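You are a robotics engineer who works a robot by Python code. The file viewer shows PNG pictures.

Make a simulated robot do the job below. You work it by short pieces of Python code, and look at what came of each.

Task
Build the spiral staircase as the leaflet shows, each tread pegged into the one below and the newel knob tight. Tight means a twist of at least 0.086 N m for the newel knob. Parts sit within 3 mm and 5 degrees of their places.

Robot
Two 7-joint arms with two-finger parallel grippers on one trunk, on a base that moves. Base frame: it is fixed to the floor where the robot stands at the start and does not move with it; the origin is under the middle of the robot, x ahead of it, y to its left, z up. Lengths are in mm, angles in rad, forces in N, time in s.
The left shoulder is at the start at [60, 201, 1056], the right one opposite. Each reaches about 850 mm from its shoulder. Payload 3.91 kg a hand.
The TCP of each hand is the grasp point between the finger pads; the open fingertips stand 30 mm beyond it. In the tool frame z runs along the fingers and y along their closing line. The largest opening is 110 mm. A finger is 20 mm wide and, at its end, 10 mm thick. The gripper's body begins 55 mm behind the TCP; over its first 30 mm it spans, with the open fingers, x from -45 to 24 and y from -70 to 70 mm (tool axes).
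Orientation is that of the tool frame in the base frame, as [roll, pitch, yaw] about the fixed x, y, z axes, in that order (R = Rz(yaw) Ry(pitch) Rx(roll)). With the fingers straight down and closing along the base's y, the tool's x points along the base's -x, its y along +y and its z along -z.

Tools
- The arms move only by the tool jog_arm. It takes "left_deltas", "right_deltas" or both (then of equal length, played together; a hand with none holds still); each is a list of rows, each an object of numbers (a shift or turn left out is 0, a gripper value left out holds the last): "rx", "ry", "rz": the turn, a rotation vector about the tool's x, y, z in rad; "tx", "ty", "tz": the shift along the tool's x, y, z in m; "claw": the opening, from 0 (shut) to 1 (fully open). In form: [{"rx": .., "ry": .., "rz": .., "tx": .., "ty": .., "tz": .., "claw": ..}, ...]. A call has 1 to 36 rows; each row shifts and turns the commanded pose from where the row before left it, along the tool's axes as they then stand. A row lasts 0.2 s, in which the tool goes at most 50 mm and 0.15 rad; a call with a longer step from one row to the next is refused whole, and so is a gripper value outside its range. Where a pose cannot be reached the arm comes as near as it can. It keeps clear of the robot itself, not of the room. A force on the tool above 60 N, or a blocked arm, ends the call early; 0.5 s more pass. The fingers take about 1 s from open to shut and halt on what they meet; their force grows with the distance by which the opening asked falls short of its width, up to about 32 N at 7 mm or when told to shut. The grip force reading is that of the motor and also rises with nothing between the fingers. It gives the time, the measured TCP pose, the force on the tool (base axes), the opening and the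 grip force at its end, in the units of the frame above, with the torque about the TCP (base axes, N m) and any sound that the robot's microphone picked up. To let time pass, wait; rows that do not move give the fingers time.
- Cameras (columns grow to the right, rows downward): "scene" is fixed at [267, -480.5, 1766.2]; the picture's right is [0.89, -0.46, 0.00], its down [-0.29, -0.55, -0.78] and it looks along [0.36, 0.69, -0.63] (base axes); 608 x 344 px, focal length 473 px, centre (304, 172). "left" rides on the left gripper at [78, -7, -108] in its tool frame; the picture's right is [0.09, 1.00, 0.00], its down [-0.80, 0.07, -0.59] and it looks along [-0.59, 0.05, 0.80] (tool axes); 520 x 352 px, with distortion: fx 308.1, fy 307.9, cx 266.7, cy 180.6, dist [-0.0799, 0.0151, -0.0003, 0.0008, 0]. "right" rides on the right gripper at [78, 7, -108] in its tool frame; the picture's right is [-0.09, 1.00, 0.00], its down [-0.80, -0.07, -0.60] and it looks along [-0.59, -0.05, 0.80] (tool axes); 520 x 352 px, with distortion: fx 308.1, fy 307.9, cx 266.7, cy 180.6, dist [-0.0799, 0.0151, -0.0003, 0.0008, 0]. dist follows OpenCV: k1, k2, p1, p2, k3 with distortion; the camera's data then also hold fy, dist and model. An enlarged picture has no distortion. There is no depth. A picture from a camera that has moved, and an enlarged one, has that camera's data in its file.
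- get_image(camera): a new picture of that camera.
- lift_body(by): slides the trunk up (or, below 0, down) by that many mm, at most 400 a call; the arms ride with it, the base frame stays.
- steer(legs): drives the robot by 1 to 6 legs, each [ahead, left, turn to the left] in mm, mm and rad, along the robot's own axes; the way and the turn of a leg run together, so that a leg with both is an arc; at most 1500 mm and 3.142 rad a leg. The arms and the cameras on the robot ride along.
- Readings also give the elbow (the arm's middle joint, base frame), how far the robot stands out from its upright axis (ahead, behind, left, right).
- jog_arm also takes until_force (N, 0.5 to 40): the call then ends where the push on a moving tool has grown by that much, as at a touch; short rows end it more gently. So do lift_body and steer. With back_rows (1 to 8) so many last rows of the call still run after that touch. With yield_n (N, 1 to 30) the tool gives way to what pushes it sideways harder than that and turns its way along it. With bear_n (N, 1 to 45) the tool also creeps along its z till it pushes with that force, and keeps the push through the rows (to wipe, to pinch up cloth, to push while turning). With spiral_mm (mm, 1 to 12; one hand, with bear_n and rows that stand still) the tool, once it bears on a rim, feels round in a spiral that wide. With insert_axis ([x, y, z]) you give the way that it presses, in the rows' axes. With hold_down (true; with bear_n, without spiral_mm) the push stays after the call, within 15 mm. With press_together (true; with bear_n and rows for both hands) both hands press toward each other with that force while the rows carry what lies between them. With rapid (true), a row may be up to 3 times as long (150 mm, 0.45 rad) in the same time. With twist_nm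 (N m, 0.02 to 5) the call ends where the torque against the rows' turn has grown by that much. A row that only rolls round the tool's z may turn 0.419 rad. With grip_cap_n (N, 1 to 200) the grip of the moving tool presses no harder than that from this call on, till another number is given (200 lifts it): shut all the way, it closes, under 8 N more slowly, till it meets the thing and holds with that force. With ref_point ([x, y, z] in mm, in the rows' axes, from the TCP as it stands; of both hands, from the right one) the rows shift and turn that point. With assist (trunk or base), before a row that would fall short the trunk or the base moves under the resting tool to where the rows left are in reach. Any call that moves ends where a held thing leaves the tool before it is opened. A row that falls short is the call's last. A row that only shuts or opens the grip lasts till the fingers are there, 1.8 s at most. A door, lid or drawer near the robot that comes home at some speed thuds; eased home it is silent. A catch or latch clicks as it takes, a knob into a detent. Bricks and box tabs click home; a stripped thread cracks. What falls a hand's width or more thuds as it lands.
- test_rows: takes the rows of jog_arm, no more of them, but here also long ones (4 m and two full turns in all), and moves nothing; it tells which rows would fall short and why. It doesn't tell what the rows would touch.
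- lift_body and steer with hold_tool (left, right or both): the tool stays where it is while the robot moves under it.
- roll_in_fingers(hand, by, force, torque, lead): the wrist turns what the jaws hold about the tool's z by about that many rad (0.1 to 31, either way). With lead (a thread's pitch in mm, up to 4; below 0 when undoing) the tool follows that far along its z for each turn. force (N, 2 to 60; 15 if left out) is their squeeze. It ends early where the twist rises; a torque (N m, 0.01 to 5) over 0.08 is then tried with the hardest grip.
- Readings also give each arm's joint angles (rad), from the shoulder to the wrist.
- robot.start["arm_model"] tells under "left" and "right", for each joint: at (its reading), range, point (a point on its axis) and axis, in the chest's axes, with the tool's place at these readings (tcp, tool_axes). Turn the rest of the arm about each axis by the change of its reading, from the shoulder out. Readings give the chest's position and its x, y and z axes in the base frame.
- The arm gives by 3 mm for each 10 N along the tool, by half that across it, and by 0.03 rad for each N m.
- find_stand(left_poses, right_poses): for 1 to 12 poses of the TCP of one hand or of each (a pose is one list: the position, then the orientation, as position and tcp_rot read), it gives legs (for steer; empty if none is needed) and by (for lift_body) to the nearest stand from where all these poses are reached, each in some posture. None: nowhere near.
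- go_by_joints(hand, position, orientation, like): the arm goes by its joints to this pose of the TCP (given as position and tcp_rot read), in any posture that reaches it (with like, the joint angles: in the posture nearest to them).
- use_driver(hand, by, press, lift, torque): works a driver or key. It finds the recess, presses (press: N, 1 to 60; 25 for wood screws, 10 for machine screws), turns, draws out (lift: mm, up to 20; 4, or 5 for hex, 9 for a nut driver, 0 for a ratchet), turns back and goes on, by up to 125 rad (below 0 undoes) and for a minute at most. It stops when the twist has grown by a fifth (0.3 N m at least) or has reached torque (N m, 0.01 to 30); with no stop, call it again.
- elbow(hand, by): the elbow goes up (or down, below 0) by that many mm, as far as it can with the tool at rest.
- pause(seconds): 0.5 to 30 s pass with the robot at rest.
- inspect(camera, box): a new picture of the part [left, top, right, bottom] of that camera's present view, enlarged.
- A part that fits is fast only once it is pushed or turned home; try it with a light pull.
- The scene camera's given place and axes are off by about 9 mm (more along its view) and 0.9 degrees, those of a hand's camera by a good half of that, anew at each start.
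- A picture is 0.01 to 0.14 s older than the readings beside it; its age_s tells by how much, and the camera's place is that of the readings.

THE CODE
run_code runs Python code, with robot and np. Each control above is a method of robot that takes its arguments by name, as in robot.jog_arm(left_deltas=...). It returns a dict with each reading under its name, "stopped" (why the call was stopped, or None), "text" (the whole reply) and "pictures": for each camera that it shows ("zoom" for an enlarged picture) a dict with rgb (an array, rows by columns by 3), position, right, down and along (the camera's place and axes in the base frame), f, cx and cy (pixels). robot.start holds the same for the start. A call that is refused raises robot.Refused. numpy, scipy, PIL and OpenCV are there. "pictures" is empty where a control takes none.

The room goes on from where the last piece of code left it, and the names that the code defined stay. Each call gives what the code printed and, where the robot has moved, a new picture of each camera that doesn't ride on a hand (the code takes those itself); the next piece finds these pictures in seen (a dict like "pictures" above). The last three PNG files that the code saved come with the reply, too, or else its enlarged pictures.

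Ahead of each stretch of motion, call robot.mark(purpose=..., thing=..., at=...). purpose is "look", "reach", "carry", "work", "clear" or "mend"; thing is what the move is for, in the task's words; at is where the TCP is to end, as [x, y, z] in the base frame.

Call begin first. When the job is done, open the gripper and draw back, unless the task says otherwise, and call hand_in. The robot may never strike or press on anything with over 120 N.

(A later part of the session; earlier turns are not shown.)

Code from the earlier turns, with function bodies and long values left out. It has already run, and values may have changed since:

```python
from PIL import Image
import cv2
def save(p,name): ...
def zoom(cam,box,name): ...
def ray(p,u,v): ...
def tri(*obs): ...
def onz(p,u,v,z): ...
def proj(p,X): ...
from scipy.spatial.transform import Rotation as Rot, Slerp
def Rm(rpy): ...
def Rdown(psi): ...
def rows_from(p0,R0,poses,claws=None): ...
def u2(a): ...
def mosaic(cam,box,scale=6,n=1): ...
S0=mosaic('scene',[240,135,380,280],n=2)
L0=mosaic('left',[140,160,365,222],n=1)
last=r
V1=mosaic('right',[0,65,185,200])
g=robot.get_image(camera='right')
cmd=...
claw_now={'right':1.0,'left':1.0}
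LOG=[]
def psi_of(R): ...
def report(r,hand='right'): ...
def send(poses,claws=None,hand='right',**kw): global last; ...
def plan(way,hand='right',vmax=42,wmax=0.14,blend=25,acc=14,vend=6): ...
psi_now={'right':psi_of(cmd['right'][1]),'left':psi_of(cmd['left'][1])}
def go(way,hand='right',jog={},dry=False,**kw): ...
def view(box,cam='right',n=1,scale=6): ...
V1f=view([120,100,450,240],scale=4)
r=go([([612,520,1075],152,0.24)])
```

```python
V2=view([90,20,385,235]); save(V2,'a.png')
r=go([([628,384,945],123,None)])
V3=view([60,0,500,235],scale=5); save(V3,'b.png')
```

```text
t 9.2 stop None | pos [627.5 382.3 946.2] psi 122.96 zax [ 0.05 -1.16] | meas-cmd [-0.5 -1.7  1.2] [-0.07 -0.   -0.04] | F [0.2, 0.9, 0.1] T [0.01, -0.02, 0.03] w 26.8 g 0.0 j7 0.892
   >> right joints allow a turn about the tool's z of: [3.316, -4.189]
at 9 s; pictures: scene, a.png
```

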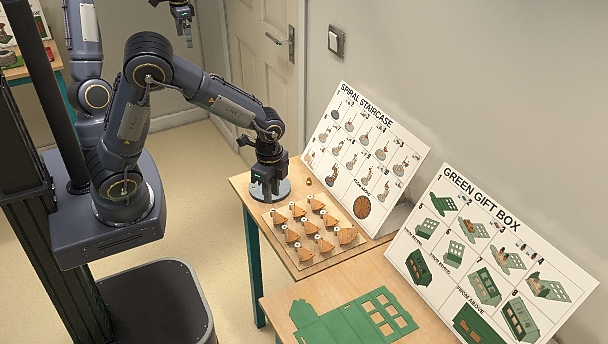

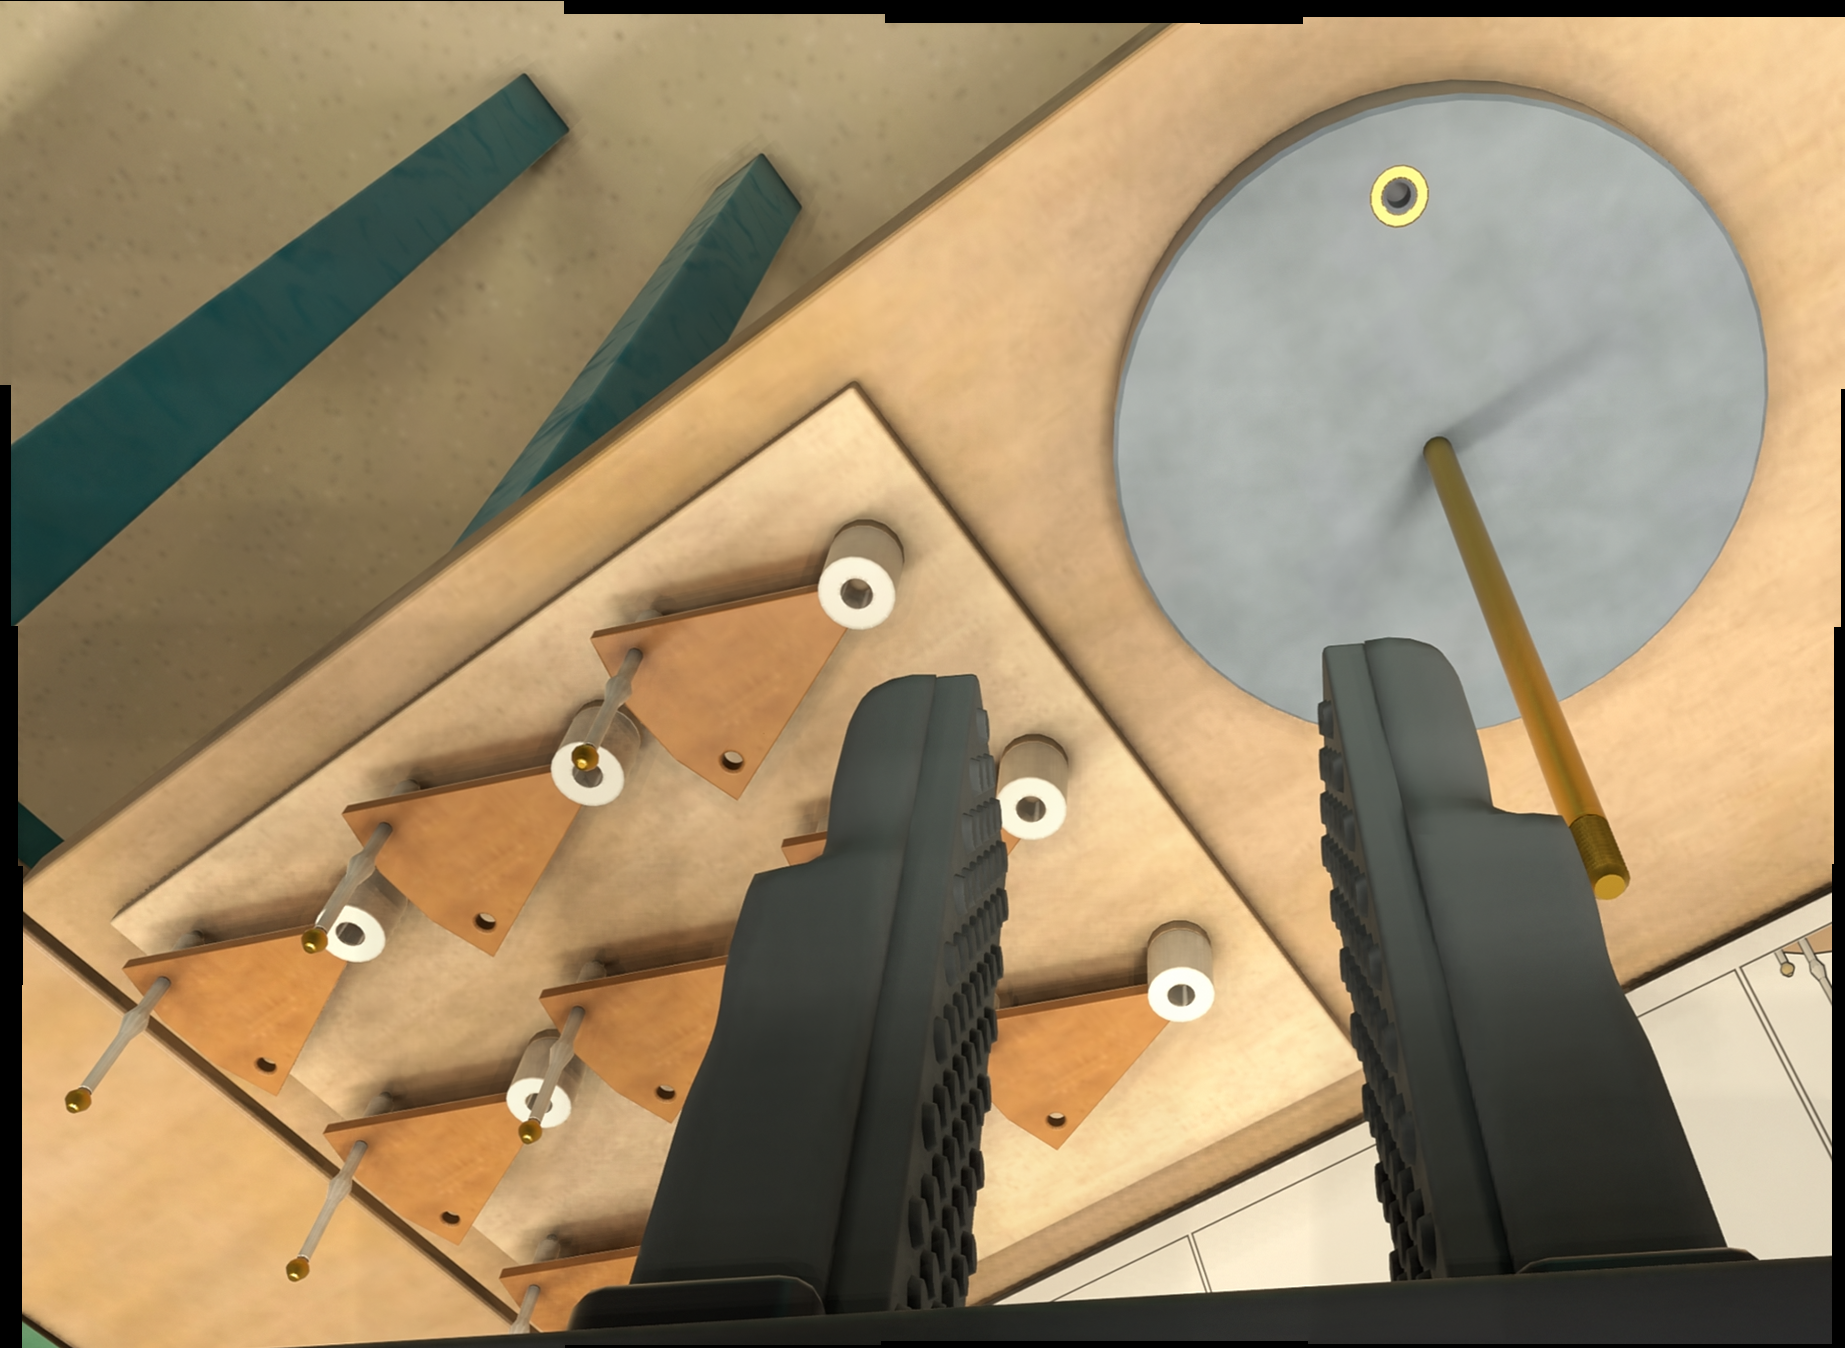

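View /workdir/runs/start0/b.png

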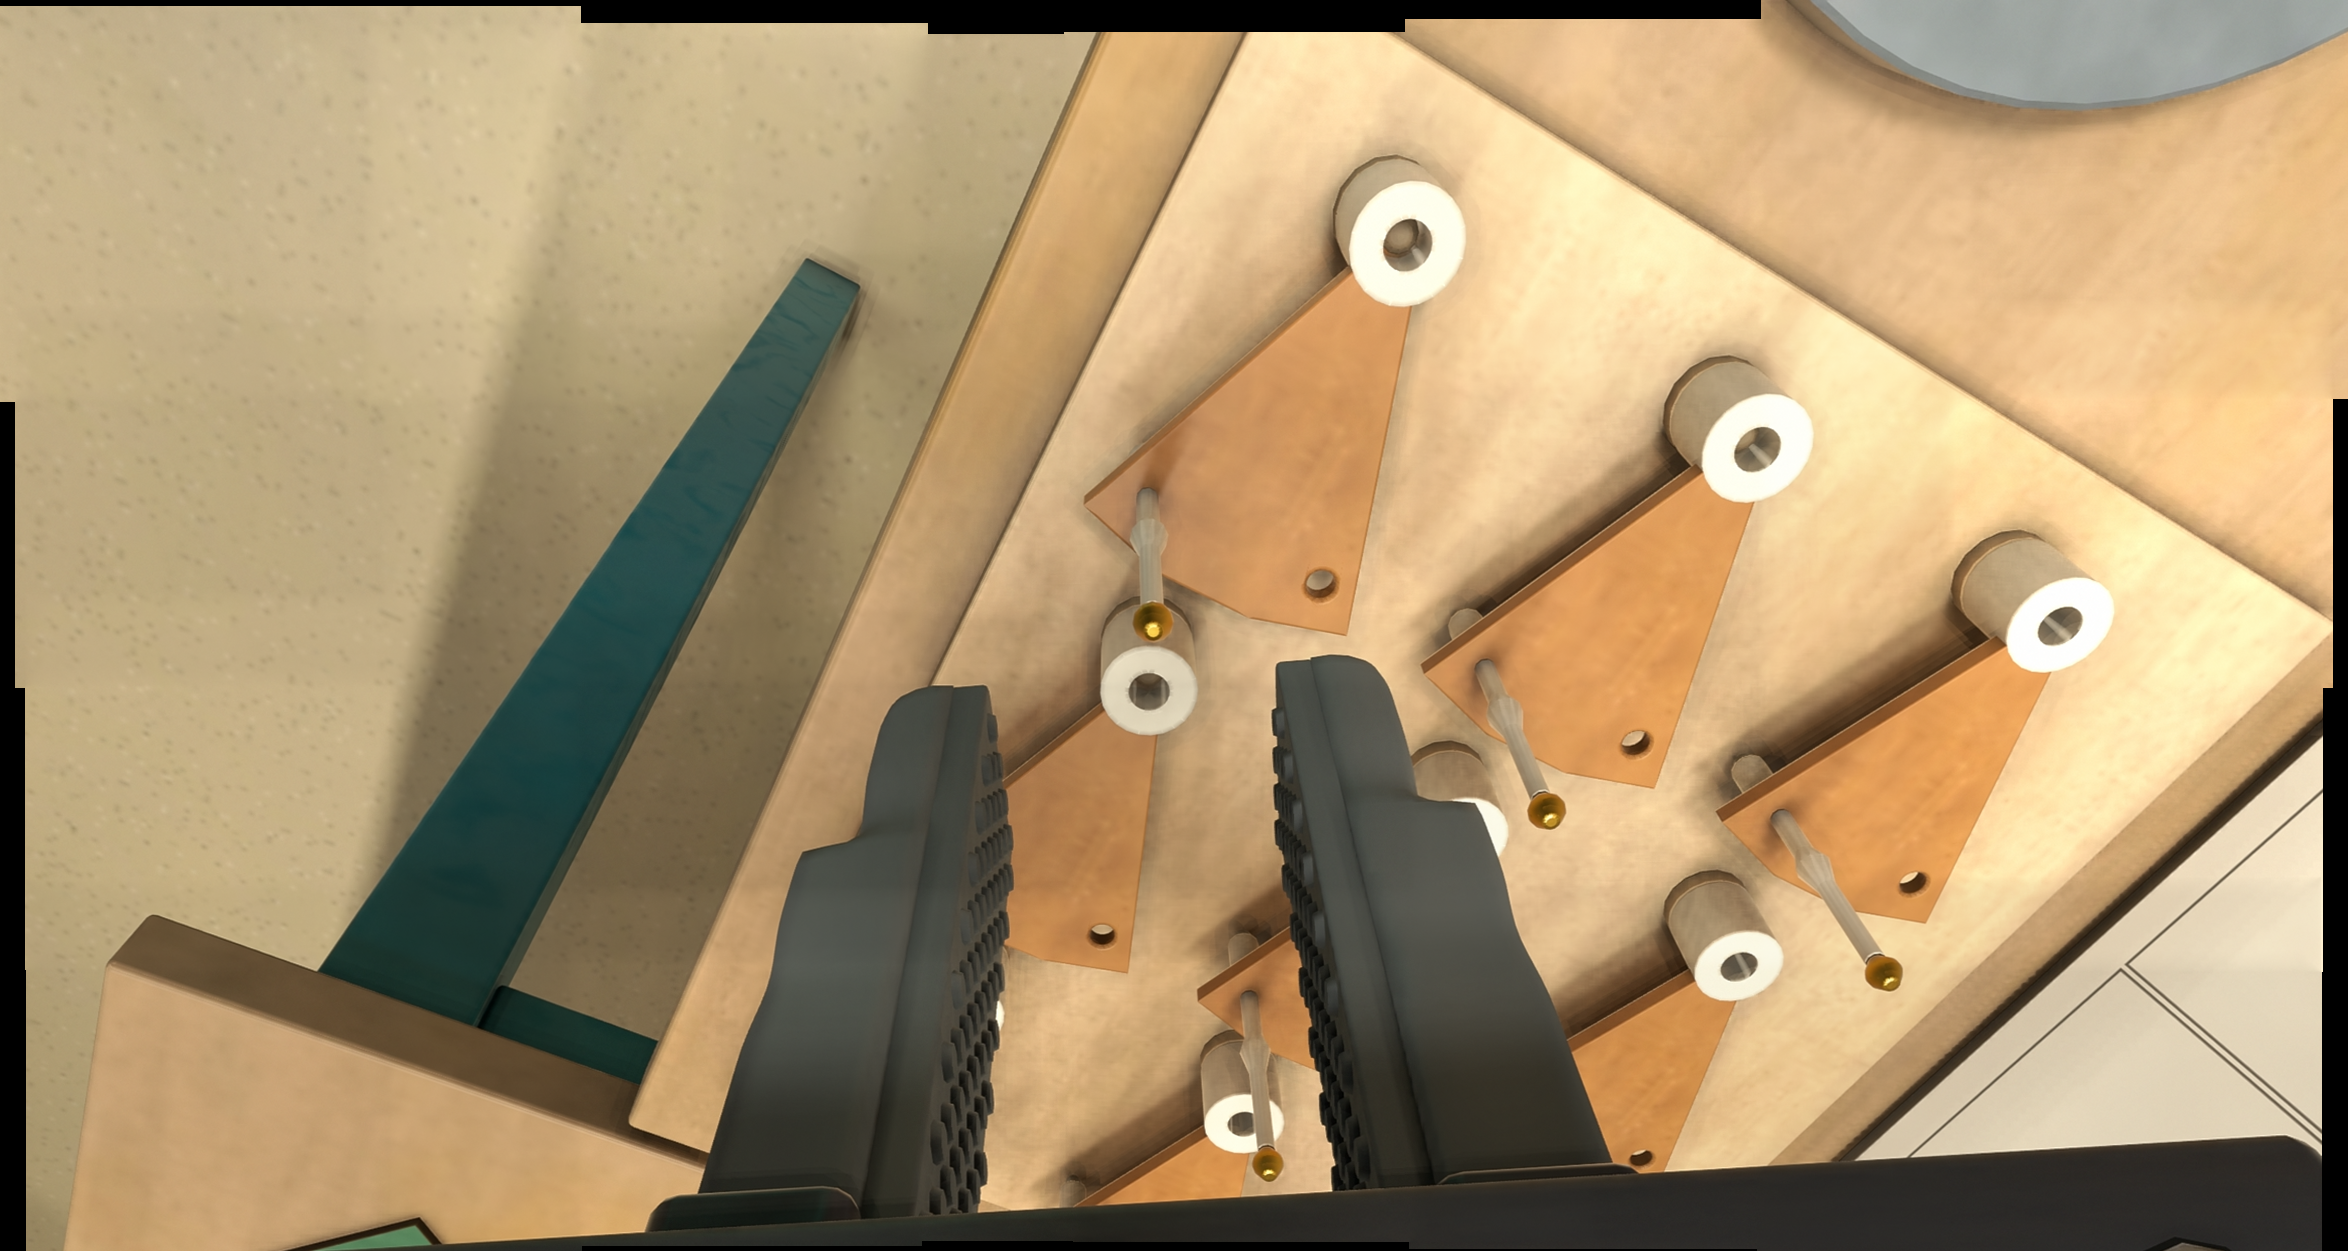

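```python
from scipy.ndimage import map_coordinates, gaussian_filter1d
from scipy.optimize import least_squares
print(V3['rgb'].shape,V2['rgb'].shape,V1['rgb'].shape)
def samp(p,X):
    uv=proj(p,X.reshape(-1,3)); im=p['rgb']
    return np.stack([map_coordinates(im[...,c].astype(np.float32),[uv[:,1],uv[:,0]],order=1,mode='nearest') for c in range(3)],-1).reshape(X.shape[:-1]+(3,))
def fitcirc(p,C,r,tol,e1=None,e2=None,fixr=False,it=3,sign=0,angs=None):
    C=np.array(C,float)
    if e1 is None: e1,e2=np.array([1.,0,0]),np.array([0,1.,0])
    th=np.linspace(0,2*np.pi,120,endpoint=False) if angs is None else np.radians(angs)
    px=np.linalg.norm(C-p['position'])/p['f']
    for k in range(it):
        st=px/3; rr=np.arange(max(0,r-tol),r+tol,st); D=np.cos(th)[:,None]*e1+np.sin(th)[:,None]*e2
        I=samp(p,C+D[:,None,:]*rr[None,:,None]); G=gaussian_filter1d(I,2.5,axis=1,order=1,mode='nearest')
        g=np.linalg.norm(G,axis=2)
        if sign: g=g*(np.sign(G.sum(2))==sign)
        j=g.argmax(1); ok=(j>0)&(j<len(rr)-1)&(g.max(1)>0.25*np.median(g.max(1)))
        P=np.stack([np.cos(th),np.sin(th)],1)[ok]*rr[j][ok,None]
        f=lambda x:np.linalg.norm(P-x[:2],axis=1)-(r if fixr else x[2])
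        s=least_squares(f,[0,0,r],loss='cauchy',f_scale=max(0.08,px*0.4)); C=C+s.x[0]*e1+s.x[1]*e2
        if not fixr: r=s.x[2]
        tol=max(tol*0.6,3.5*px)
    res=np.abs(f(s.x)); return C,r,float((res<max(0.15,px*0.6)).sum()/len(th))
def facing(p,C):
    d=C-p['position'];d/=np.linalg.norm(d);e1=np.cross(d,[0,0,1.]);e1/=np.linalg.norm(e1);return e1,np.cross(e1,d)
man={'S0':dict(h00=(195,452),h01=(309,410),h02=(419,370),h10=(267,551),h11=(383,506),h12=(497,463),h20=(345,658),h21=(464,610),h22=(580,563),
 b00=(207,454),b01=(327,411),b02=(441,368),b10=(283,560),b11=(406,511),b12=(524,465),b20=(365,673),b21=(492,621),b22=(614,571),b23=(649,562),b24=(677,543),
 o00=(269,502),o01=(384,459),o02=(494,417),o10=(345,606),o11=(463,559),o12=(577,514),o20=(428,717),o21=(548,667),s=(81,314),p=(165.5,46.5),c=(178,306)),
 'V1':dict(h00=(365,269),h01=(497,496),h10=(73,307),h11=(226,526),o00=(220,351),o01=(360,565),o02=(480,749),o11=(97,594),o12=(234,775),b01=(173,551),b02=(321,759),b12=(49,787),s=(898,181),p=(586,754),c=(903,372)),
 'V2':dict(h00=(856,593),h01=(1031,808),h02=(1181,995),h10=(587,773),h20=(349,933),h21=(539,1103),o00=(733,760),o02=(1056,1119),o10=(485,920),o20=(266,1065),o11=(665,1092),o21=(450,1217),b00=(585,758),b10=(314,940),b20=(78,1100),b11=(530,1131),b21=(297,1269),s=(1399,196),p=(1609,886),c=(1437,451)),
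 'V3':dict(h00=(1407,243),h01=(1757,448),h02=(2060,625),h10=(1149,690),h12=(1738,965),h21=(1243,1123),o00=(1321,584),o01=(1636,743),o02=(1913,883),o10=(1102,935),o12=(1641,1157),b00=(1152,621),b01=(1546,810),b02=(1884,972),b11=(1268,1163)),
 'L0':dict(h00=(675,188),h10=(391,177),h20=(102,166),o00=(500,226),o10=(218,214),b00=(475,246),b10=(158,234),s=(1151,177),c=(1064,305))}
VW=dict(S0=S0,V1=V1,V2=V2,V3=V3,L0=L0)
Z0=dict(h=831,o=830,b=876,s=822,p=985,c=822)
OBS={}
for vn,d in man.items():
    p=VW[vn]; OBS[vn]={}; txt=[]
    for k,(u,v) in d.items():
        C=onz(p,u,v,Z0[k[0]])
        if k[0]=='h': C,r,q=fitcirc(p,C,8,1.5,sign=-1)
        elif k[0]=='o': C,r,q=fitcirc(p,C,2.3,0.9)
        elif k[0]=='b': C,r,q=fitcirc(p,C,2.8,1.0,*facing(p,C))
        elif k[0]=='s': C,r,q=fitcirc(p,C,5.3,1.2)
        elif k[0]=='p':
            if vn=='V2': C,r,q=fitcirc(p,C,2.1,0.6)
            else: r=q=0
        elif k[0]=='c': C,r,q=fitcirc(p,C,66,3.5)
        uv=proj(p,C)[0]; OBS[vn][k]=uv; txt.append('%s r%.2f q%.2f d%.1f'%(k,r,q,np.hypot(*(uv-[u,v]))))
    print(vn,'; '.join(txt))
```

```text
(1251, 2348, 3) (1348, 1845, 3) (867, 1223, 3)
S0 h00 r7.91 q0.82 d0.7; h01 r7.93 q0.86 d0.3; h02 r7.95 q0.88 d0.5; h10 r7.96 q0.87 d0.6; h11 r7.95 q0.99 d0.7; h12 r7.95 q1.00 d1.1; h20 r7.94 q1.00 d0.8; h21 r7.93 q1.00 d0.7; h22 r7.95 q1.00 d0.6; b00 r2.54 q0.76 d0.6; b01 r2.49 q0.79 d1.3; b02 r2.49 q0.88 d0.4; b10 r2.54 q0.82 d1.2; b11 r2.55 q0.87 d1.0; b12 r2.48 q0.79 d0.9; b20 r2.52 q0.86 d0.3; b21 r2.51 q0.84 d0.8; b22 r2.51 q0.82 d1.1; b23 r2.54 q0.90 d1.1; b24 r2.50 q0.76 d0.5; o00 r2.33 q0.80 d0.4; o01 r2.33 q0.85 d0.7; o02 r2.26 q0.85 d0.0; o10 r2.33 q0.78 d0.6; o11 r2.33 q0.78 d0.7; o12 r2.34 q0.80 d1.1; o20 r2.36 q0.76 d1.0; o21 r2.35 q0.74 d0.3; s r5.37 q0.80 d0.5; p r0.00 q0.00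 d0.1; c r65.37 q0.85 d0.5
V1 h00 r7.93 q1.00 d0.5; h01 r7.98 q0.96 d0.4; h10 r7.97 q0.74 d1.9; h11 r7.89 q0.86 d0.8; o00 r2.25 q0.83 d0.9; o01 r2.25 q0.78 d0.3; o02 r2.24 q0.82 d0.4; o11 r2.23 q0.88 d0.4; o12 r2.21 q1.00 d0.6; b01 r2.43 q0.63 d0.8; b02 r2.47 q0.66 d0.7; b12 r2.43 q0.68 d1.0; s r5.11 q1.00 d0.9; p r0.00 q0.00 d0.0; c r64.39 q0.66 d5.1
V2 h00 r7.84 q0.99 d0.1; h01 r7.85 q0.83 d0.9; h02 r7.94 q1.00 d0.7; h10 r7.83 q0.93 d0.9; h20 r7.88 q0.77 d0.7; h21 r7.86 q0.83 d0.9; o00 r2.23 q0.89 d1.3; o02 r2.24 q0.93 d0.4; o10 r2.23 q0.93 d1.3; o20 r2.27 q0.79 d0.7; o11 r2.24 q0.95 d0.1; o21 r2.25 q0.80 d0.4; b00 r2.50 q0.73 d0.8; b10 r2.43 q0.61 d0.7; b20 r2.47 q0.67 d0.2; b11 r2.47 q0.68 d0.1; b21 r2.47 q0.67 d0.4; s r5.10 q1.00 d0.3; p r1.94 q0.83 d0.9; c r64.07 q0.56 d1.0
V3 h00 r7.77 q1.00 d1.6; h01 r7.82 q1.00 d0.9; h02 r7.89 q0.84 d0.8; h10 r7.79 q0.99 d1.2; h12 r7.83 q0.91 d1.1; h21 r7.78 q0.78 d0.8; o00 r2.37 q0.76 d1.4; o01 r2.21 q0.89 d0.6; o02 r2.23 q0.97 d0.9; o10 r2.21 q0.96 d0.7; o12 r2.21 q0.89 d0.8; b00 r2.38 q0.79 d0.2; b01 r2.46 q0.87 d0.6; b02 r2.47 q0.70 d1.0; b11 r2.46 q0.68 d0.8
L0 h00 r7.79 q1.00 d0.6; h10 r7.82 q0.97 d1.0; h20 r7.85 q0.96 d0.7; o00 r2.23 q0.96 d1.2; o10 r2.22 q0.92 d0.9; b00 r2.44 q0.68 d0.7; b10 r2.46 q0.72 d0.4; s r5.30 q0.82 d0.7; c r62.69 q0.52 d6.0
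at 9 s; pictures: none, as the robot has not moved
```

```python
def corr(p,dt,dr):
    q=dict(p);R=Rot.from_rotvec(dr).as_matrix()
    q['position']=np.array(p['position'])+dt
    for k in ('right','down','along'): q[k]=R@np.array(p[k])
    return q
def nominal_mount(V):
    p,R=V['tcp']; return R.T@(V['position']-p),R.T@np.stack([V['right'],V['down'],V['along']],1)
for V in (V1,V2,V3): print(nominal_mount(V)[0],nominal_mount(V)[1].T.ravel()*1000)
MT=np.mean([nominal_mount(V)[0] for V in (V1,V2,V3)],0); MR=Rot.from_matrix(np.mean([nominal_mount(V)[1] for V in (V1,V2,V3)],0)).as_matrix()
def toolcam(V,m):
    """camera of picture V in the tool frame, with mount correction m"""
    q=dict(V);R=Rot.from_rotvec(m[3:6]/1000).as_matrix()@MR
    q['position']=MT+m[:3]; q['right'],q['down'],q['along']=R.T; return q
def worldcam(V,m,e=np.zeros(6),pose=None):
    q=toolcam(V,m);p,R=pose or V['tcp'];R=Rot.from_rotvec(e[3:]/1000).as_matrix()@R;p=p+e[:3]
    q['position']=p+R@q['position']
    for k in ('right','down','along'): q[k]=R@q[k]
    return q
TN=['00','01','02','10','11','12','20','21','22']
def points(x):
    zh,zo,zb,rp,step,zs,zp,bx,by,ba,rs=x['g']; P={}
    for i,n in enumerate(TN):
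        X,Y,a=x['t'][3*i:3*i+3]; c=np.array([X,Y])
        P['h'+n]=np.r_[c,zh];P['b'+n]=np.r_[c+rp*u2(a),zb];P['o'+n]=np.r_[c+rp*u2(a+step),zo]
    P['b23']=np.r_[c+rp*u2(a+step/2),zb];P['b24']=np.r_[c+rp*u2(a+step),zb]
    P['c']=np.r_[bx,by,zs];P['p']=np.r_[bx,by,zp];P['s']=np.r_[np.array([bx,by])+rs*u2(ba),zs]
    return P
fing=[(V1f,(182,135),(10,-55,30)),(V1f,(222,263),(-10,-55,30)),(V1f,(1087,63),(10,55,30)),(V1f,(1066,201),(-10,55,30)),(V2,(977,675),(10,-13.4,30)),(V2,(1324,647),(10,13.4,30))]
HV=['V1','V2','V3']
def pack(d): return np.concatenate([d[k] for k in d])
def unpack(v,d):
    o={};i=0
    for k in d: o[k]=v[i:i+len(d[k])];i+=len(d[k])
    return o
X0=dict(g=np.array([830,829,875,50,36,822,985,682,541,164,50.]),t=np.concatenate([np.r_[onz(S0,*man['S0']['h'+n],838)[:2],253] for n in TN]),m=np.zeros(6),S0=np.zeros(6),L0=np.zeros(6),fo=np.zeros(3))
for v in HV: X0[v]=np.zeros(6)
def camof(x,vn):
    if vn in HV: return worldcam(VW[vn],x['m'],x[vn])
    return corr(VW[vn],x[vn][:3],x[vn][3:]/1000)
def resid(v,verbose=False):
    x=unpack(v,X0);P=points(x);out=[]
    for vn in OBS:
        c=camof(x,vn);ks=[k for k in OBS[vn] if k!='c' or vn=='S0']
        e=proj(c,np.array([P[k] for k in ks]))-np.array([OBS[vn][k] for k in ks])
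        sg=np.array([dict(h=.4,o=.6,b=.8,s=.4,p=1.0,c=1.5)[k[0]] for k in ks]); out.append((e/sg[:,None]).ravel())
        if verbose: print(vn,'rms px',np.sqrt((e**2).mean()).round(2),{k:ee.round(1).tolist() for k,ee in zip(ks,e) if np.abs(ee).max()>1.2})
    for V,uv,Xt in fing:
        Xt=np.array(Xt,float);Xt=Xt+[np.sign(Xt[0])*x['fo'][0],np.sign(Xt[1])*x['fo'][1],x['fo'][2]]
        e=proj(toolcam(V,x['m']),Xt)[0]-uv; out.append(e/2.5)
        if verbose: print('finger',e)
    out+= [x['fo']/[1,1,0.7],x['m']/[3,3,3,6,6,6],x['S0']/[9,9,9,15,15,15],x['L0']/[5,5,5,9,9,9]]+[x[vn]/[.4,.4,.4,1.5,1.5,1.5] for vn in HV]
    return np.concatenate(out)
sol=least_squares(resid,pack(X0),loss='soft_l1',f_scale=2); XS=unpack(sol.x,X0); resid(sol.x,True)
SD=unpack(np.sqrt(np.diag(np.linalg.inv(sol.jac.T@sol.jac))),X0)
for k in XS: print(k,XS[k] if k!='t' else XS[k].reshape(-1,3),'sd',SD[k] if k!='t' else SD[k][:3])
```

```text
[  77.55    5.96 -109.18] [ -87.49  996.19   -0.95 -800.16  -70.85 -595.52 -593.34  -51.33  803.36]
[  77.85    8.82 -109.83] [ -86.65  996.23   -0.39 -800.22  -69.7  -595.71 -593.49  -51.32  803.23]
[  78.23    7.23 -109.18] [ -86.57  996.21    0.9  -800.36  -68.97 -595.46 -593.2   -52.25  803.32]
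S0 rms px 0.64 {'b22': [3.4, -1.0], 'b24': [-2.2, 1.5], 'c': [0.7, -1.9]}
V1 rms px 0.21 {}
V2 rms px 0.16 {}
V3 rms px 0.29 {}
L0 rms px 0.09 {}
finger [-0.53 -0.32]
finger [ 1.08 -0.09]
finger [0.35 0.02]
finger [-0.52  0.27]
finger [-0.4   0.01]
finger [-0.34  0.56]
g [825.14 824.65 870.14  50.05  36.24 814.52 977.63 690.53 540.54 161.14  50.37] sd [1.24 1.24 1.19 0.11 0.12 1.25 1.12 0.56 0.43 0.23 0.31]
t [[647.26 426.46 252.91]
 [709.24 427.53 252.91]
 [771.22 428.63 252.91]
 [648.6  350.43 252.92]
 [710.62 351.53 252.87]
 [772.57 352.62 252.91]
 [649.99 274.44 252.89]
 [711.94 275.53 252.93]
 [773.98 276.67 254.9 ]] sd [0.48 0.53 0.16]
m [-0.67 -3.96  0.72  3.08 -2.06  0.67] sd [0.43 0.24 0.93 1.18 1.32 1.63]
S0 [-10.   -13.03   4.72  -5.07  -4.71  -4.51] sd [2.4  2.64 2.44 1.42 1.33 1.8 ]
L0 [ -2.61  -0.17   7.83   8.48   0.91 -12.85] sd [1.29 1.22 1.33 1.79 3.05 2.1 ]
fo [-0.34  0.88  0.12] sd [0.15 0.19 0.68]
V1 [ 0.02 -0.35  0.19  0.03  0.22 -0.41] sd [0.36 0.42 0.37 1.07 1.07 0.93]
V2 [-0.2   0.63 -0.31 -0.09 -0.15  1.2 ] sd [0.29 0.32 0.3  0.99 1.04 0.94]
V3 [ 0.22 -0.16  0.05 -0.17  0.02 -0.64] sd [0.35 0.36 0.33 1.07 1.1  0.97]
at 9 s; pictures: none, as the robot has not moved
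```

```python
NT=np.array([78,7,-108.])
for V in (V1,V2,V3):
    Rc=np.stack([V['right'],V['down'],V['along']],1)@MR.T; pc=V['position']-Rc@NT
    V['campose']=(pc,Rc)
    print('tcp',V['tcp'][0],'from cam',pc,'cmd',V.get('cmd',[None])[0], 'drot',Rot.from_matrix(Rc@V['tcp'][1].T).as_rotvec()*1000)
for k in range(3):
    g=robot.get_image(camera='right')['pictures']['right']; print(g['position'],g['along']*1000,g['age_s'])
def fk(hand,q,rd):
    M=robot.start['arm_model'][hand];T=np.eye(4)
    for a0,pt,ax,qq in zip(M['at'],M['point'],M['axis'],q):
        Rr=Rot.from_rotvec(np.array(ax)/np.linalg.norm(ax)*(qq-a0)).as_matrix();A=np.eye(4);A[:3,:3]=Rr;A[:3,3]=np.array(pt)-Rr@pt;T=T@A
    C=np.array(rd['chest axes']).T
    return np.array(rd['chest position'])+C@(T[:3,:3]@M['tcp']+T[:3,3])
for h,c,R,r in LOG: print(c,r['right_position'],fk('right',r['right_joint angles'],r),r['chest position'],r['robot x, y, heading'])
def points(x):
    zh,zo,zb,rp,step,zs,zp,bx,by,ba,rs,ls=x['g']; P={}
    for i,n in enumerate(TN):
        X,Y,a=x['t'][3*i:3*i+3]; c=np.array([X,Y])
        P['h'+n]=np.r_[c,zh];P['b'+n]=np.r_[c+rp*u2(a),zb];P['o'+n]=np.r_[c+rp*u2(a+step),zo]
    P['b23']=np.r_[c+rp*u2(a+ls),zb];P['b24']=np.r_[c+rp*u2(a+2*ls),zb]
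    P['c']=np.r_[bx,by,zs];P['p']=np.r_[bx,by,zp];P['s']=np.r_[np.array([bx,by])+rs*u2(ba),zs]
    return P
X0['g']=np.r_[XS['g'],16]
for key in ('tcp','campose'):
    def camof(x,vn):
        if vn in HV: return worldcam(VW[vn],x['m'],x[vn],VW[vn][key])
        return corr(VW[vn],x[vn][:3],x[vn][3:]/1000)
    sol=least_squares(resid,pack(X0),loss='soft_l1',f_scale=2); XS=unpack(sol.x,X0); print(key,sol.cost)
    for k in XS: print(k,XS[k] if k!='t' else XS[k].reshape(-1,3)[[0,8]])
```

```text
tcp [ 586.7  765.6 1139.1] from cam [ 587.14  764.6  1140.28] cmd None drot [ 0.82 -0.04 -0.61]
tcp [ 610.4  518.4 1075.7] from cam [ 611.43  519.96 1077.54] cmd [ 612.  520. 1075.] drot [ 0.1  -0.23  0.28]
tcp [627.5 382.3 946.2] from cam [627.48 382.59 947.38] cmd [628. 384. 945.] drot [-0.4   0.96  0.33]
[ 591.   452.  1055.3] [ 278.9 -527.1 -802.7] 0.025
[ 591.   452.  1055.3] [ 278.9 -527.1 -802.7] 0.025
[ 591.   452.  1055.3] [ 278.9 -527.1 -802.7] 0.025
[ 612.  520. 1075.] [610.4, 518.4, 1075.7] [ 608.96  519.09 1077.36] [215.1, 709.5, 1056.0] [214.6, 709.8, -0.019]
[628. 384. 945.] [627.5, 382.3, 946.2] [626.45 381.79 947.64] [215.2, 709.2, 1056.0] [214.6, 709.8, -0.019]
tcp 16.34067674076013
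g [825.1  824.61 870.07  50.05  36.2  814.47 977.6  690.52 540.53 161.17  50.38  19.91]
t [[647.24 426.43 252.95]
 [773.96 276.54 253.14]]
m [-0.7  -3.94  0.73  3.24 -1.94  0.65]
S0 [-10.03 -13.2    4.89  -5.13  -4.72  -4.44]
L0 [ -2.61  -0.19   7.88   8.42   1.05 -12.85]
fo [-0.34  0.87  0.12]
V1 [ 0.02 -0.33  0.18  0.1   0.25 -0.41]
V2 [-0.19  0.64 -0.31 -0.13 -0.13  1.2 ]
V3 [ 0.21 -0.17  0.07 -0.23  0.05 -0.62]
campose 19.515332509482846
g [827.44 826.94 872.26  49.9   36.16 816.98 979.71 690.31 541.05 161.2   50.14  19.9 ]
t [[647.25 427.24 252.98]
 [773.51 277.79 253.16]]
m [-0.73 -3.92  0.68  3.36 -1.61  0.76]
S0 [-8.51 -9.93  3.74 -4.59 -4.57 -4.32]
L0 [ -1.64   0.66   9.12   8.57   1.16 -13.14]
fo [-0.34  0.88  0.12]
V1 [0.11 0.13 0.15 0.06 0.06 0.23]
V2 [-0.63 -0.4  -0.99 -0.66  0.62  0.7 ]
V3 [ 0.47  0.26  0.49  0.06 -0.74 -0.85]
at 9 s; pictures: none, as the robot has not moved
```

```python
def camof(x,vn):
    if vn in HV: return worldcam(VW[vn],x['m'],x[vn])
    return corr(VW[vn],x[vn][:3],x[vn][3:]/1000)
sol=least_squares(resid,pack(X0),loss='soft_l1',f_scale=2); XS=unpack(sol.x,X0); PT=points(XS)
CAM={vn:camof(XS,vn) for vn in VW}
def elev(p,xy,z0,z1,hw,k=12,zref=None):
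    d=np.r_[xy-p['position'][:2],0];d/=np.linalg.norm(d);e=np.cross(d,[0,0,1.])
    s=np.arange(-hw,hw,1/k);z=np.arange(z1,z0,-1/k)
    X=np.r_[xy,0]+s[None,:,None]*e+z[:,None,None]*np.array([0,0,1.])
    im=samp(p,X).clip(0,255).astype(np.uint8).copy(); zref=z0 if zref is None else zref
    for zz in np.arange(np.ceil((z0-zref)/5)*5,z1-zref,5):
        y=int((z1-zref-zz)*k); cv2.line(im,(0,y),(14,y),(0,0,255),1); cv2.putText(im,'%d'%zz,(16,y+4),0,0.4,(0,0,255),1)
    for ss in range(-int(hw),int(hw)+1): cv2.line(im,(int((ss+hw)*k),0),(int((ss+hw)*k),12 if ss%5==0 else 6),(0,0,255),1)
    return im
zp=XS['g'][1]
ims=[elev(CAM['V1'],PT['b01'][:2],zp-25,zp+52,9,zref=zp),elev(CAM['V3'],PT['b02'][:2],zp-25,zp+52,9,zref=zp),elev(CAM['S0'],PT['b20'][:2],zp-25,zp+52,9,zref=zp),
     elev(CAM['V1'],PT['h00'][:2],zp-25,zp+52,12,zref=zp),elev(CAM['S0'],PT['h20'][:2],zp-25,zp+52,12,zref=zp),elev(CAM['V1'],PT['p'][:2],PT['p'][2]-67,PT['p'][2]+10,8,zref=PT['p'][2])]
h=min(i.shape[0] for i in ims);Image.fromarray(np.hstack([i[:h] for i in ims])).save('a.png')
def topv(p,C,hw,k=12):
    s=np.arange(-hw,hw,1/k);X=np.array(C)+s[None,:,None]*np.array([0,-1.,0])+s[:,None,None]*np.array([-1.,0,0])
    return samp(p,X).clip(0,255).astype(np.uint8).copy()
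Image.fromarray(np.hstack([topv(CAM['V3'],PT['h00'],10,24),topv(CAM['V3'],PT['o00'],10,24),topv(CAM['V2'],PT['s'],10,24)])).save('b.png')
print(fitcirc(CAM['V3'],PT['h00'],3.3,0.6,sign=1),fitcirc(CAM['V3'],PT['h00'],8,0.6,sign=-1),fitcirc(CAM['V3'],PT['h01'],3.3,0.6,sign=1))
```

```text
(array([647.33, 426.38, 825.1 ]), np.float64(3.348423431713477), 1.0) (array([647.25, 426.39, 825.1 ]), np.float64(7.963268994924692), 1.0) (array([709.29, 427.47, 825.1 ]), np.float64(3.339957769095782), 1.0)
at 9 s; pictures: a.png, b.png
```

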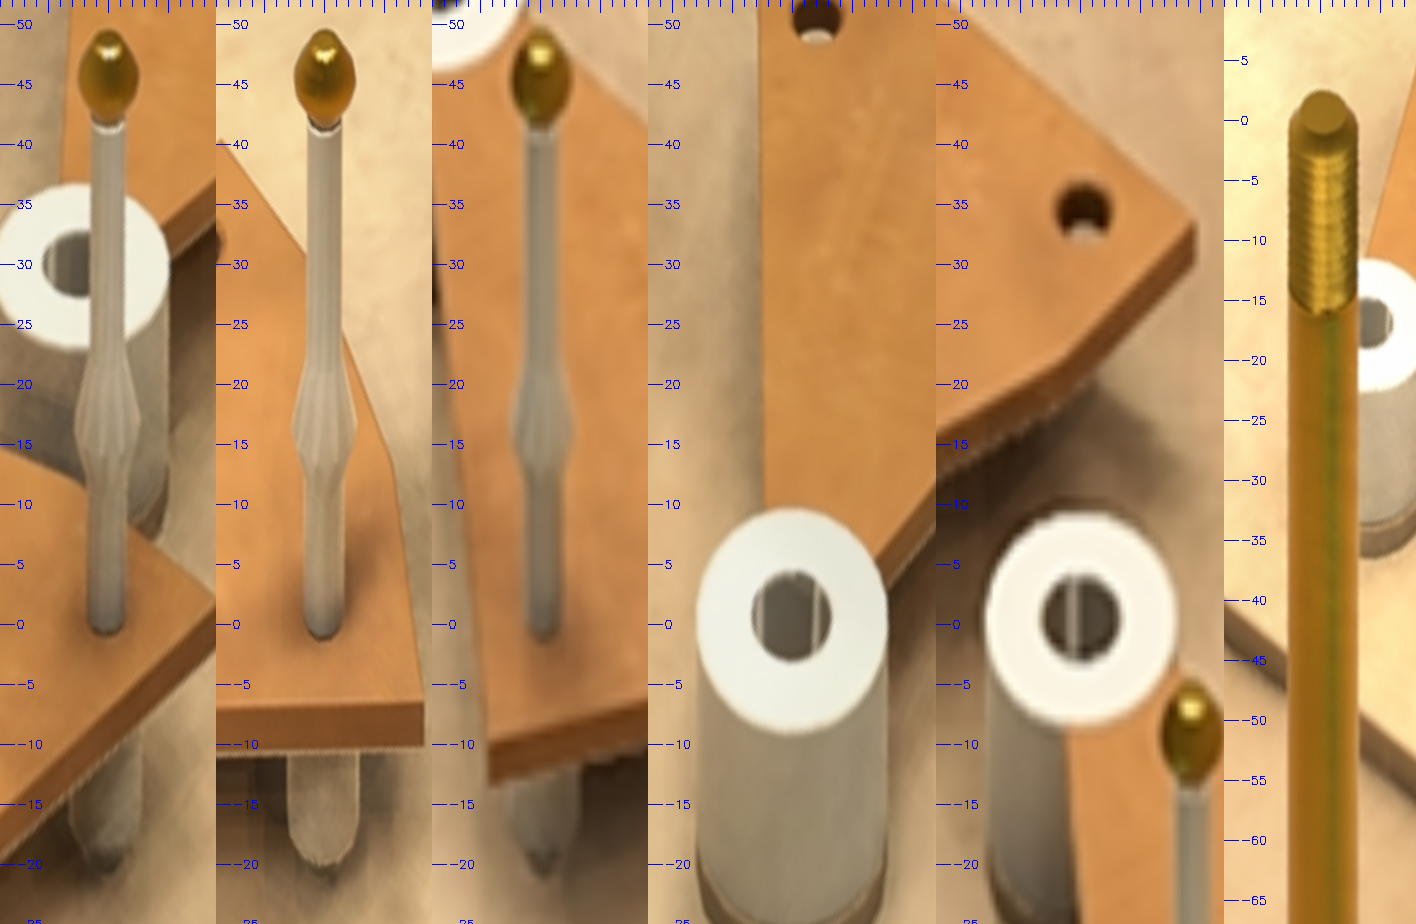

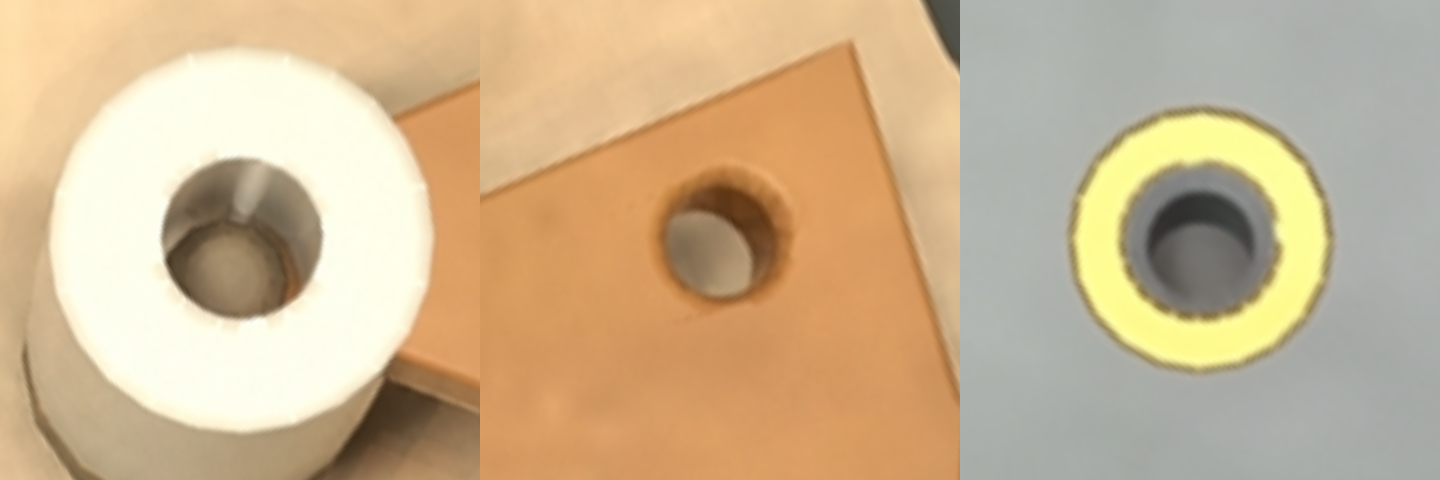

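```python
def scene(box,n=1,scale=6):
    V=mosaic('scene',box,scale=scale,n=n); return corr(V,XS['S0'][:3],XS['S0'][3:]/1000)
def draw(p,im,X,col,closed=False,k=1):
    uv=proj(p,np.array(X,float)); cv2.polylines(im,[np.round(((uv+0.5)*k-0.5)*16).astype(np.int32)],closed,col,1,cv2.LINE_AA,4)
G=scene([225,115,305,205]); im=cv2.resize(G['rgb'],None,fx=2,fy=2,interpolation=cv2.INTER_CUBIC)
p,R=V3['tcp']; T=lambda X:p+np.array(X,float)@R.T
for z in (-55,-85,-115): draw(G,im,T([(24,57,z),(24,-57,z),(-24,-57,z),(-24,57,z)]),(255,0,0),True,2)
th=np.linspace(0,2*np.pi,40)
draw(G,im,T(np.c_[40*np.cos(th),40*np.sin(th),-125+0*th]),(0,255,0),True,2)
draw(G,im,T([(78,3,-108),(0,0,-108),(0,0,30)]),(255,255,0),False,2)
Image.fromarray(im).save('a.png')
```

```text
at 9 s; pictures: a.png
```

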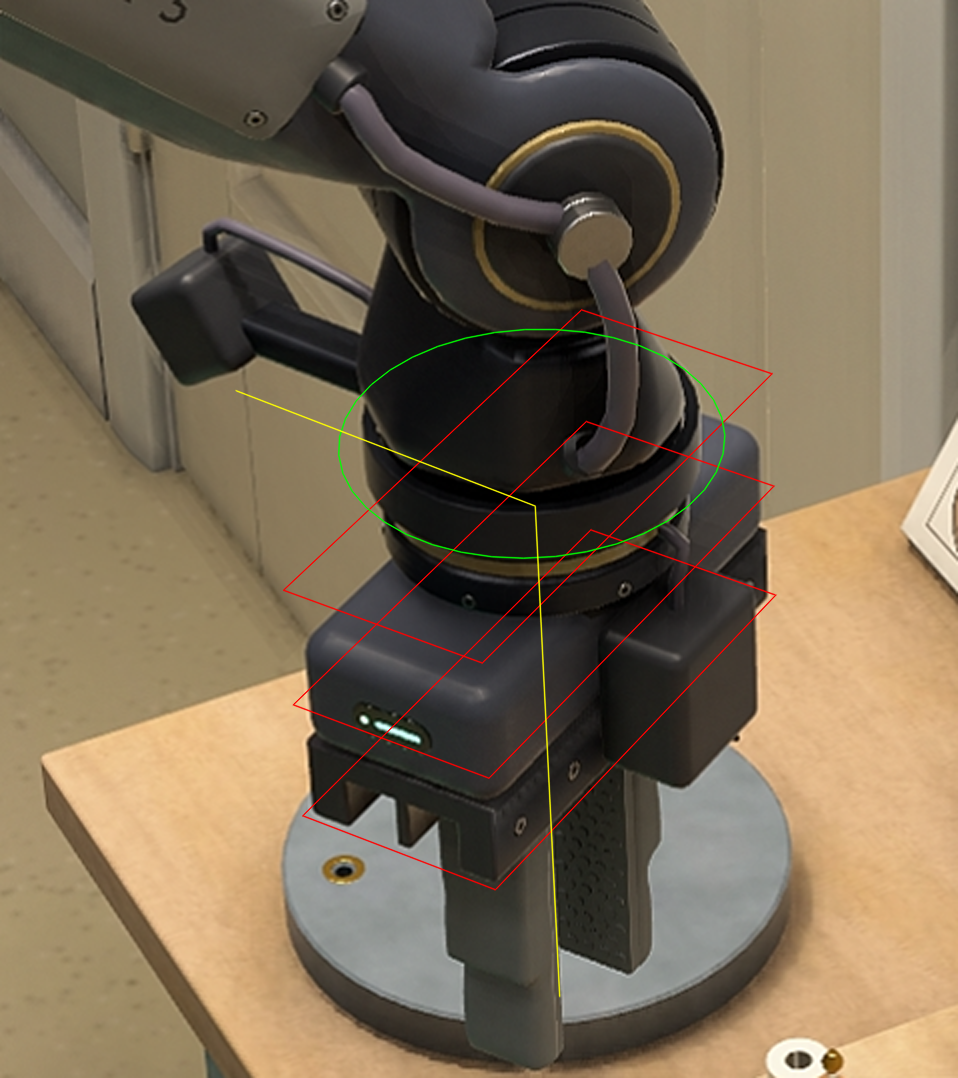

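```python
def Rz(a): return Rot.from_euler('z',a,degrees=True).as_matrix()
ZH=XS['g'][0]
TR={n:(np.r_[XS['t'][3*i:3*i+2],ZH],Rz(XS['t'][3*i+2])) for i,n in enumerate(TN)}
def plan_view(p,pose,dz=0,k=10,ext=(-12,62,-12,48)):
    xs=np.arange(ext[0],ext[1],1/k);ys=np.arange(ext[3],ext[2],-1/k)
    X=np.stack(np.broadcast_arrays(xs[None,:],ys[:,None],dz),-1)@pose[1].T+pose[0]
    im=samp(p,X).clip(0,255).astype(np.uint8).copy()
    for x in range(-10,ext[1],10):
        for y in range(-10,ext[3],10): cv2.circle(im,(int((x-ext[0])*k),int((ext[3]-y)*k)),1,(0,0,255),-1)
    return im
Image.fromarray(np.hstack([plan_view(CAM['V3'],TR['00']),plan_view(CAM['S0'],TR['22'],ext=(-12,62,-12,62),k=600/74)[:600]])).save('a.png')
```

```text
at 9 s; pictures: a.png
```

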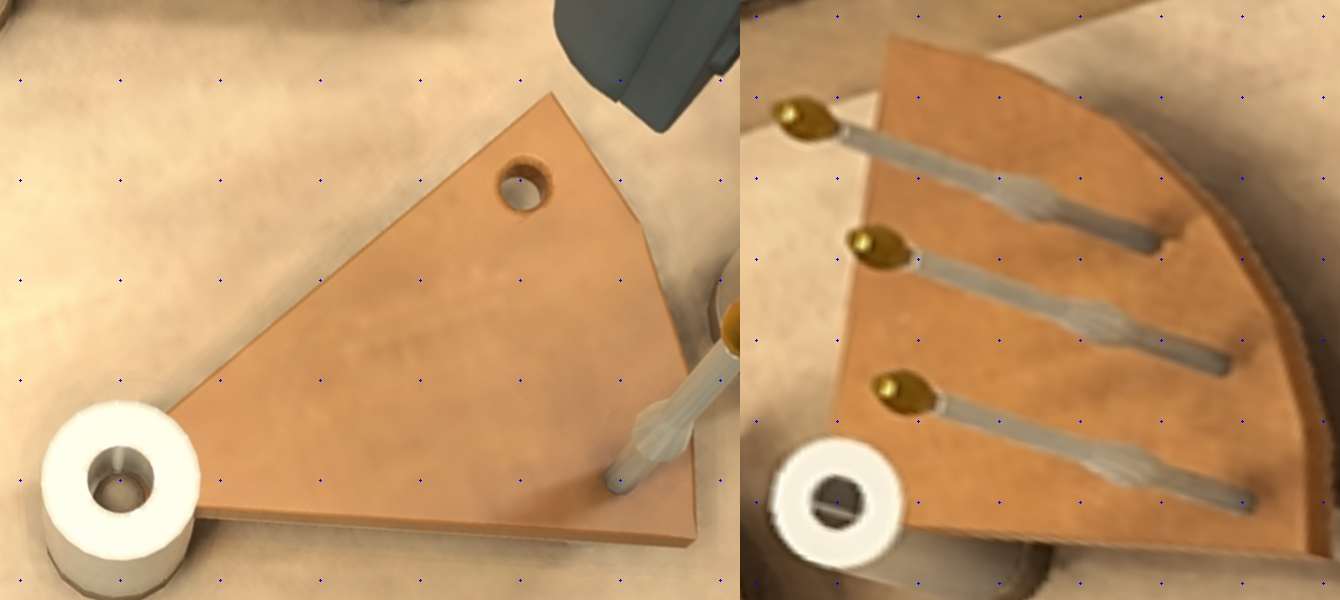

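```python
M=XS['m'].copy()
BETA=50; GX=2.0; GZ=38.0
def grasp_pose(tr,beta=BETA):
    c,R=tr; b=c+R@[50,0,0]; psi=(psi_of(R)+180+beta)%360
    return b-GX*np.r_[u2(psi),0]+[0,0,GZ-0.5],psi
gp,gpsi=grasp_pose(TR['00']); true=V3['tcp'][0]+XS['V3'][:3]; off=true-cmd['right'][0]; print(gp,gpsi,off)
robot.mark(purpose='reach',thing='first tread',at=gp.tolist())
r=go([(gp-off+[0,0,45],gpsi,0.16),(gp-off,gpsi,0.16)],vmax=25,acc=10,vend=4)
V4=view([170,0,500,235],scale=4); save(V4,'a.png')
```

```text
[633.67 376.95 862.6 ] 122.94879473432997 [-0.29 -1.87  1.27]
t 10.9 stop None | pos [633.3 375.9 862.4] psi 122.96 zax [-1.63 -2.25] | meas-cmd [-0.67 -2.92  1.07] [-0.13  0.09  0.01] | F [0.9, -0.7, 0.7] T [0.0, -0.03, 0.02] w 17.8 g 0.1 j7 0.85
   >> right joints allow a turn about the tool's z of: [3.316, -4.538]
at 11 s; pictures: scene, a.png
```

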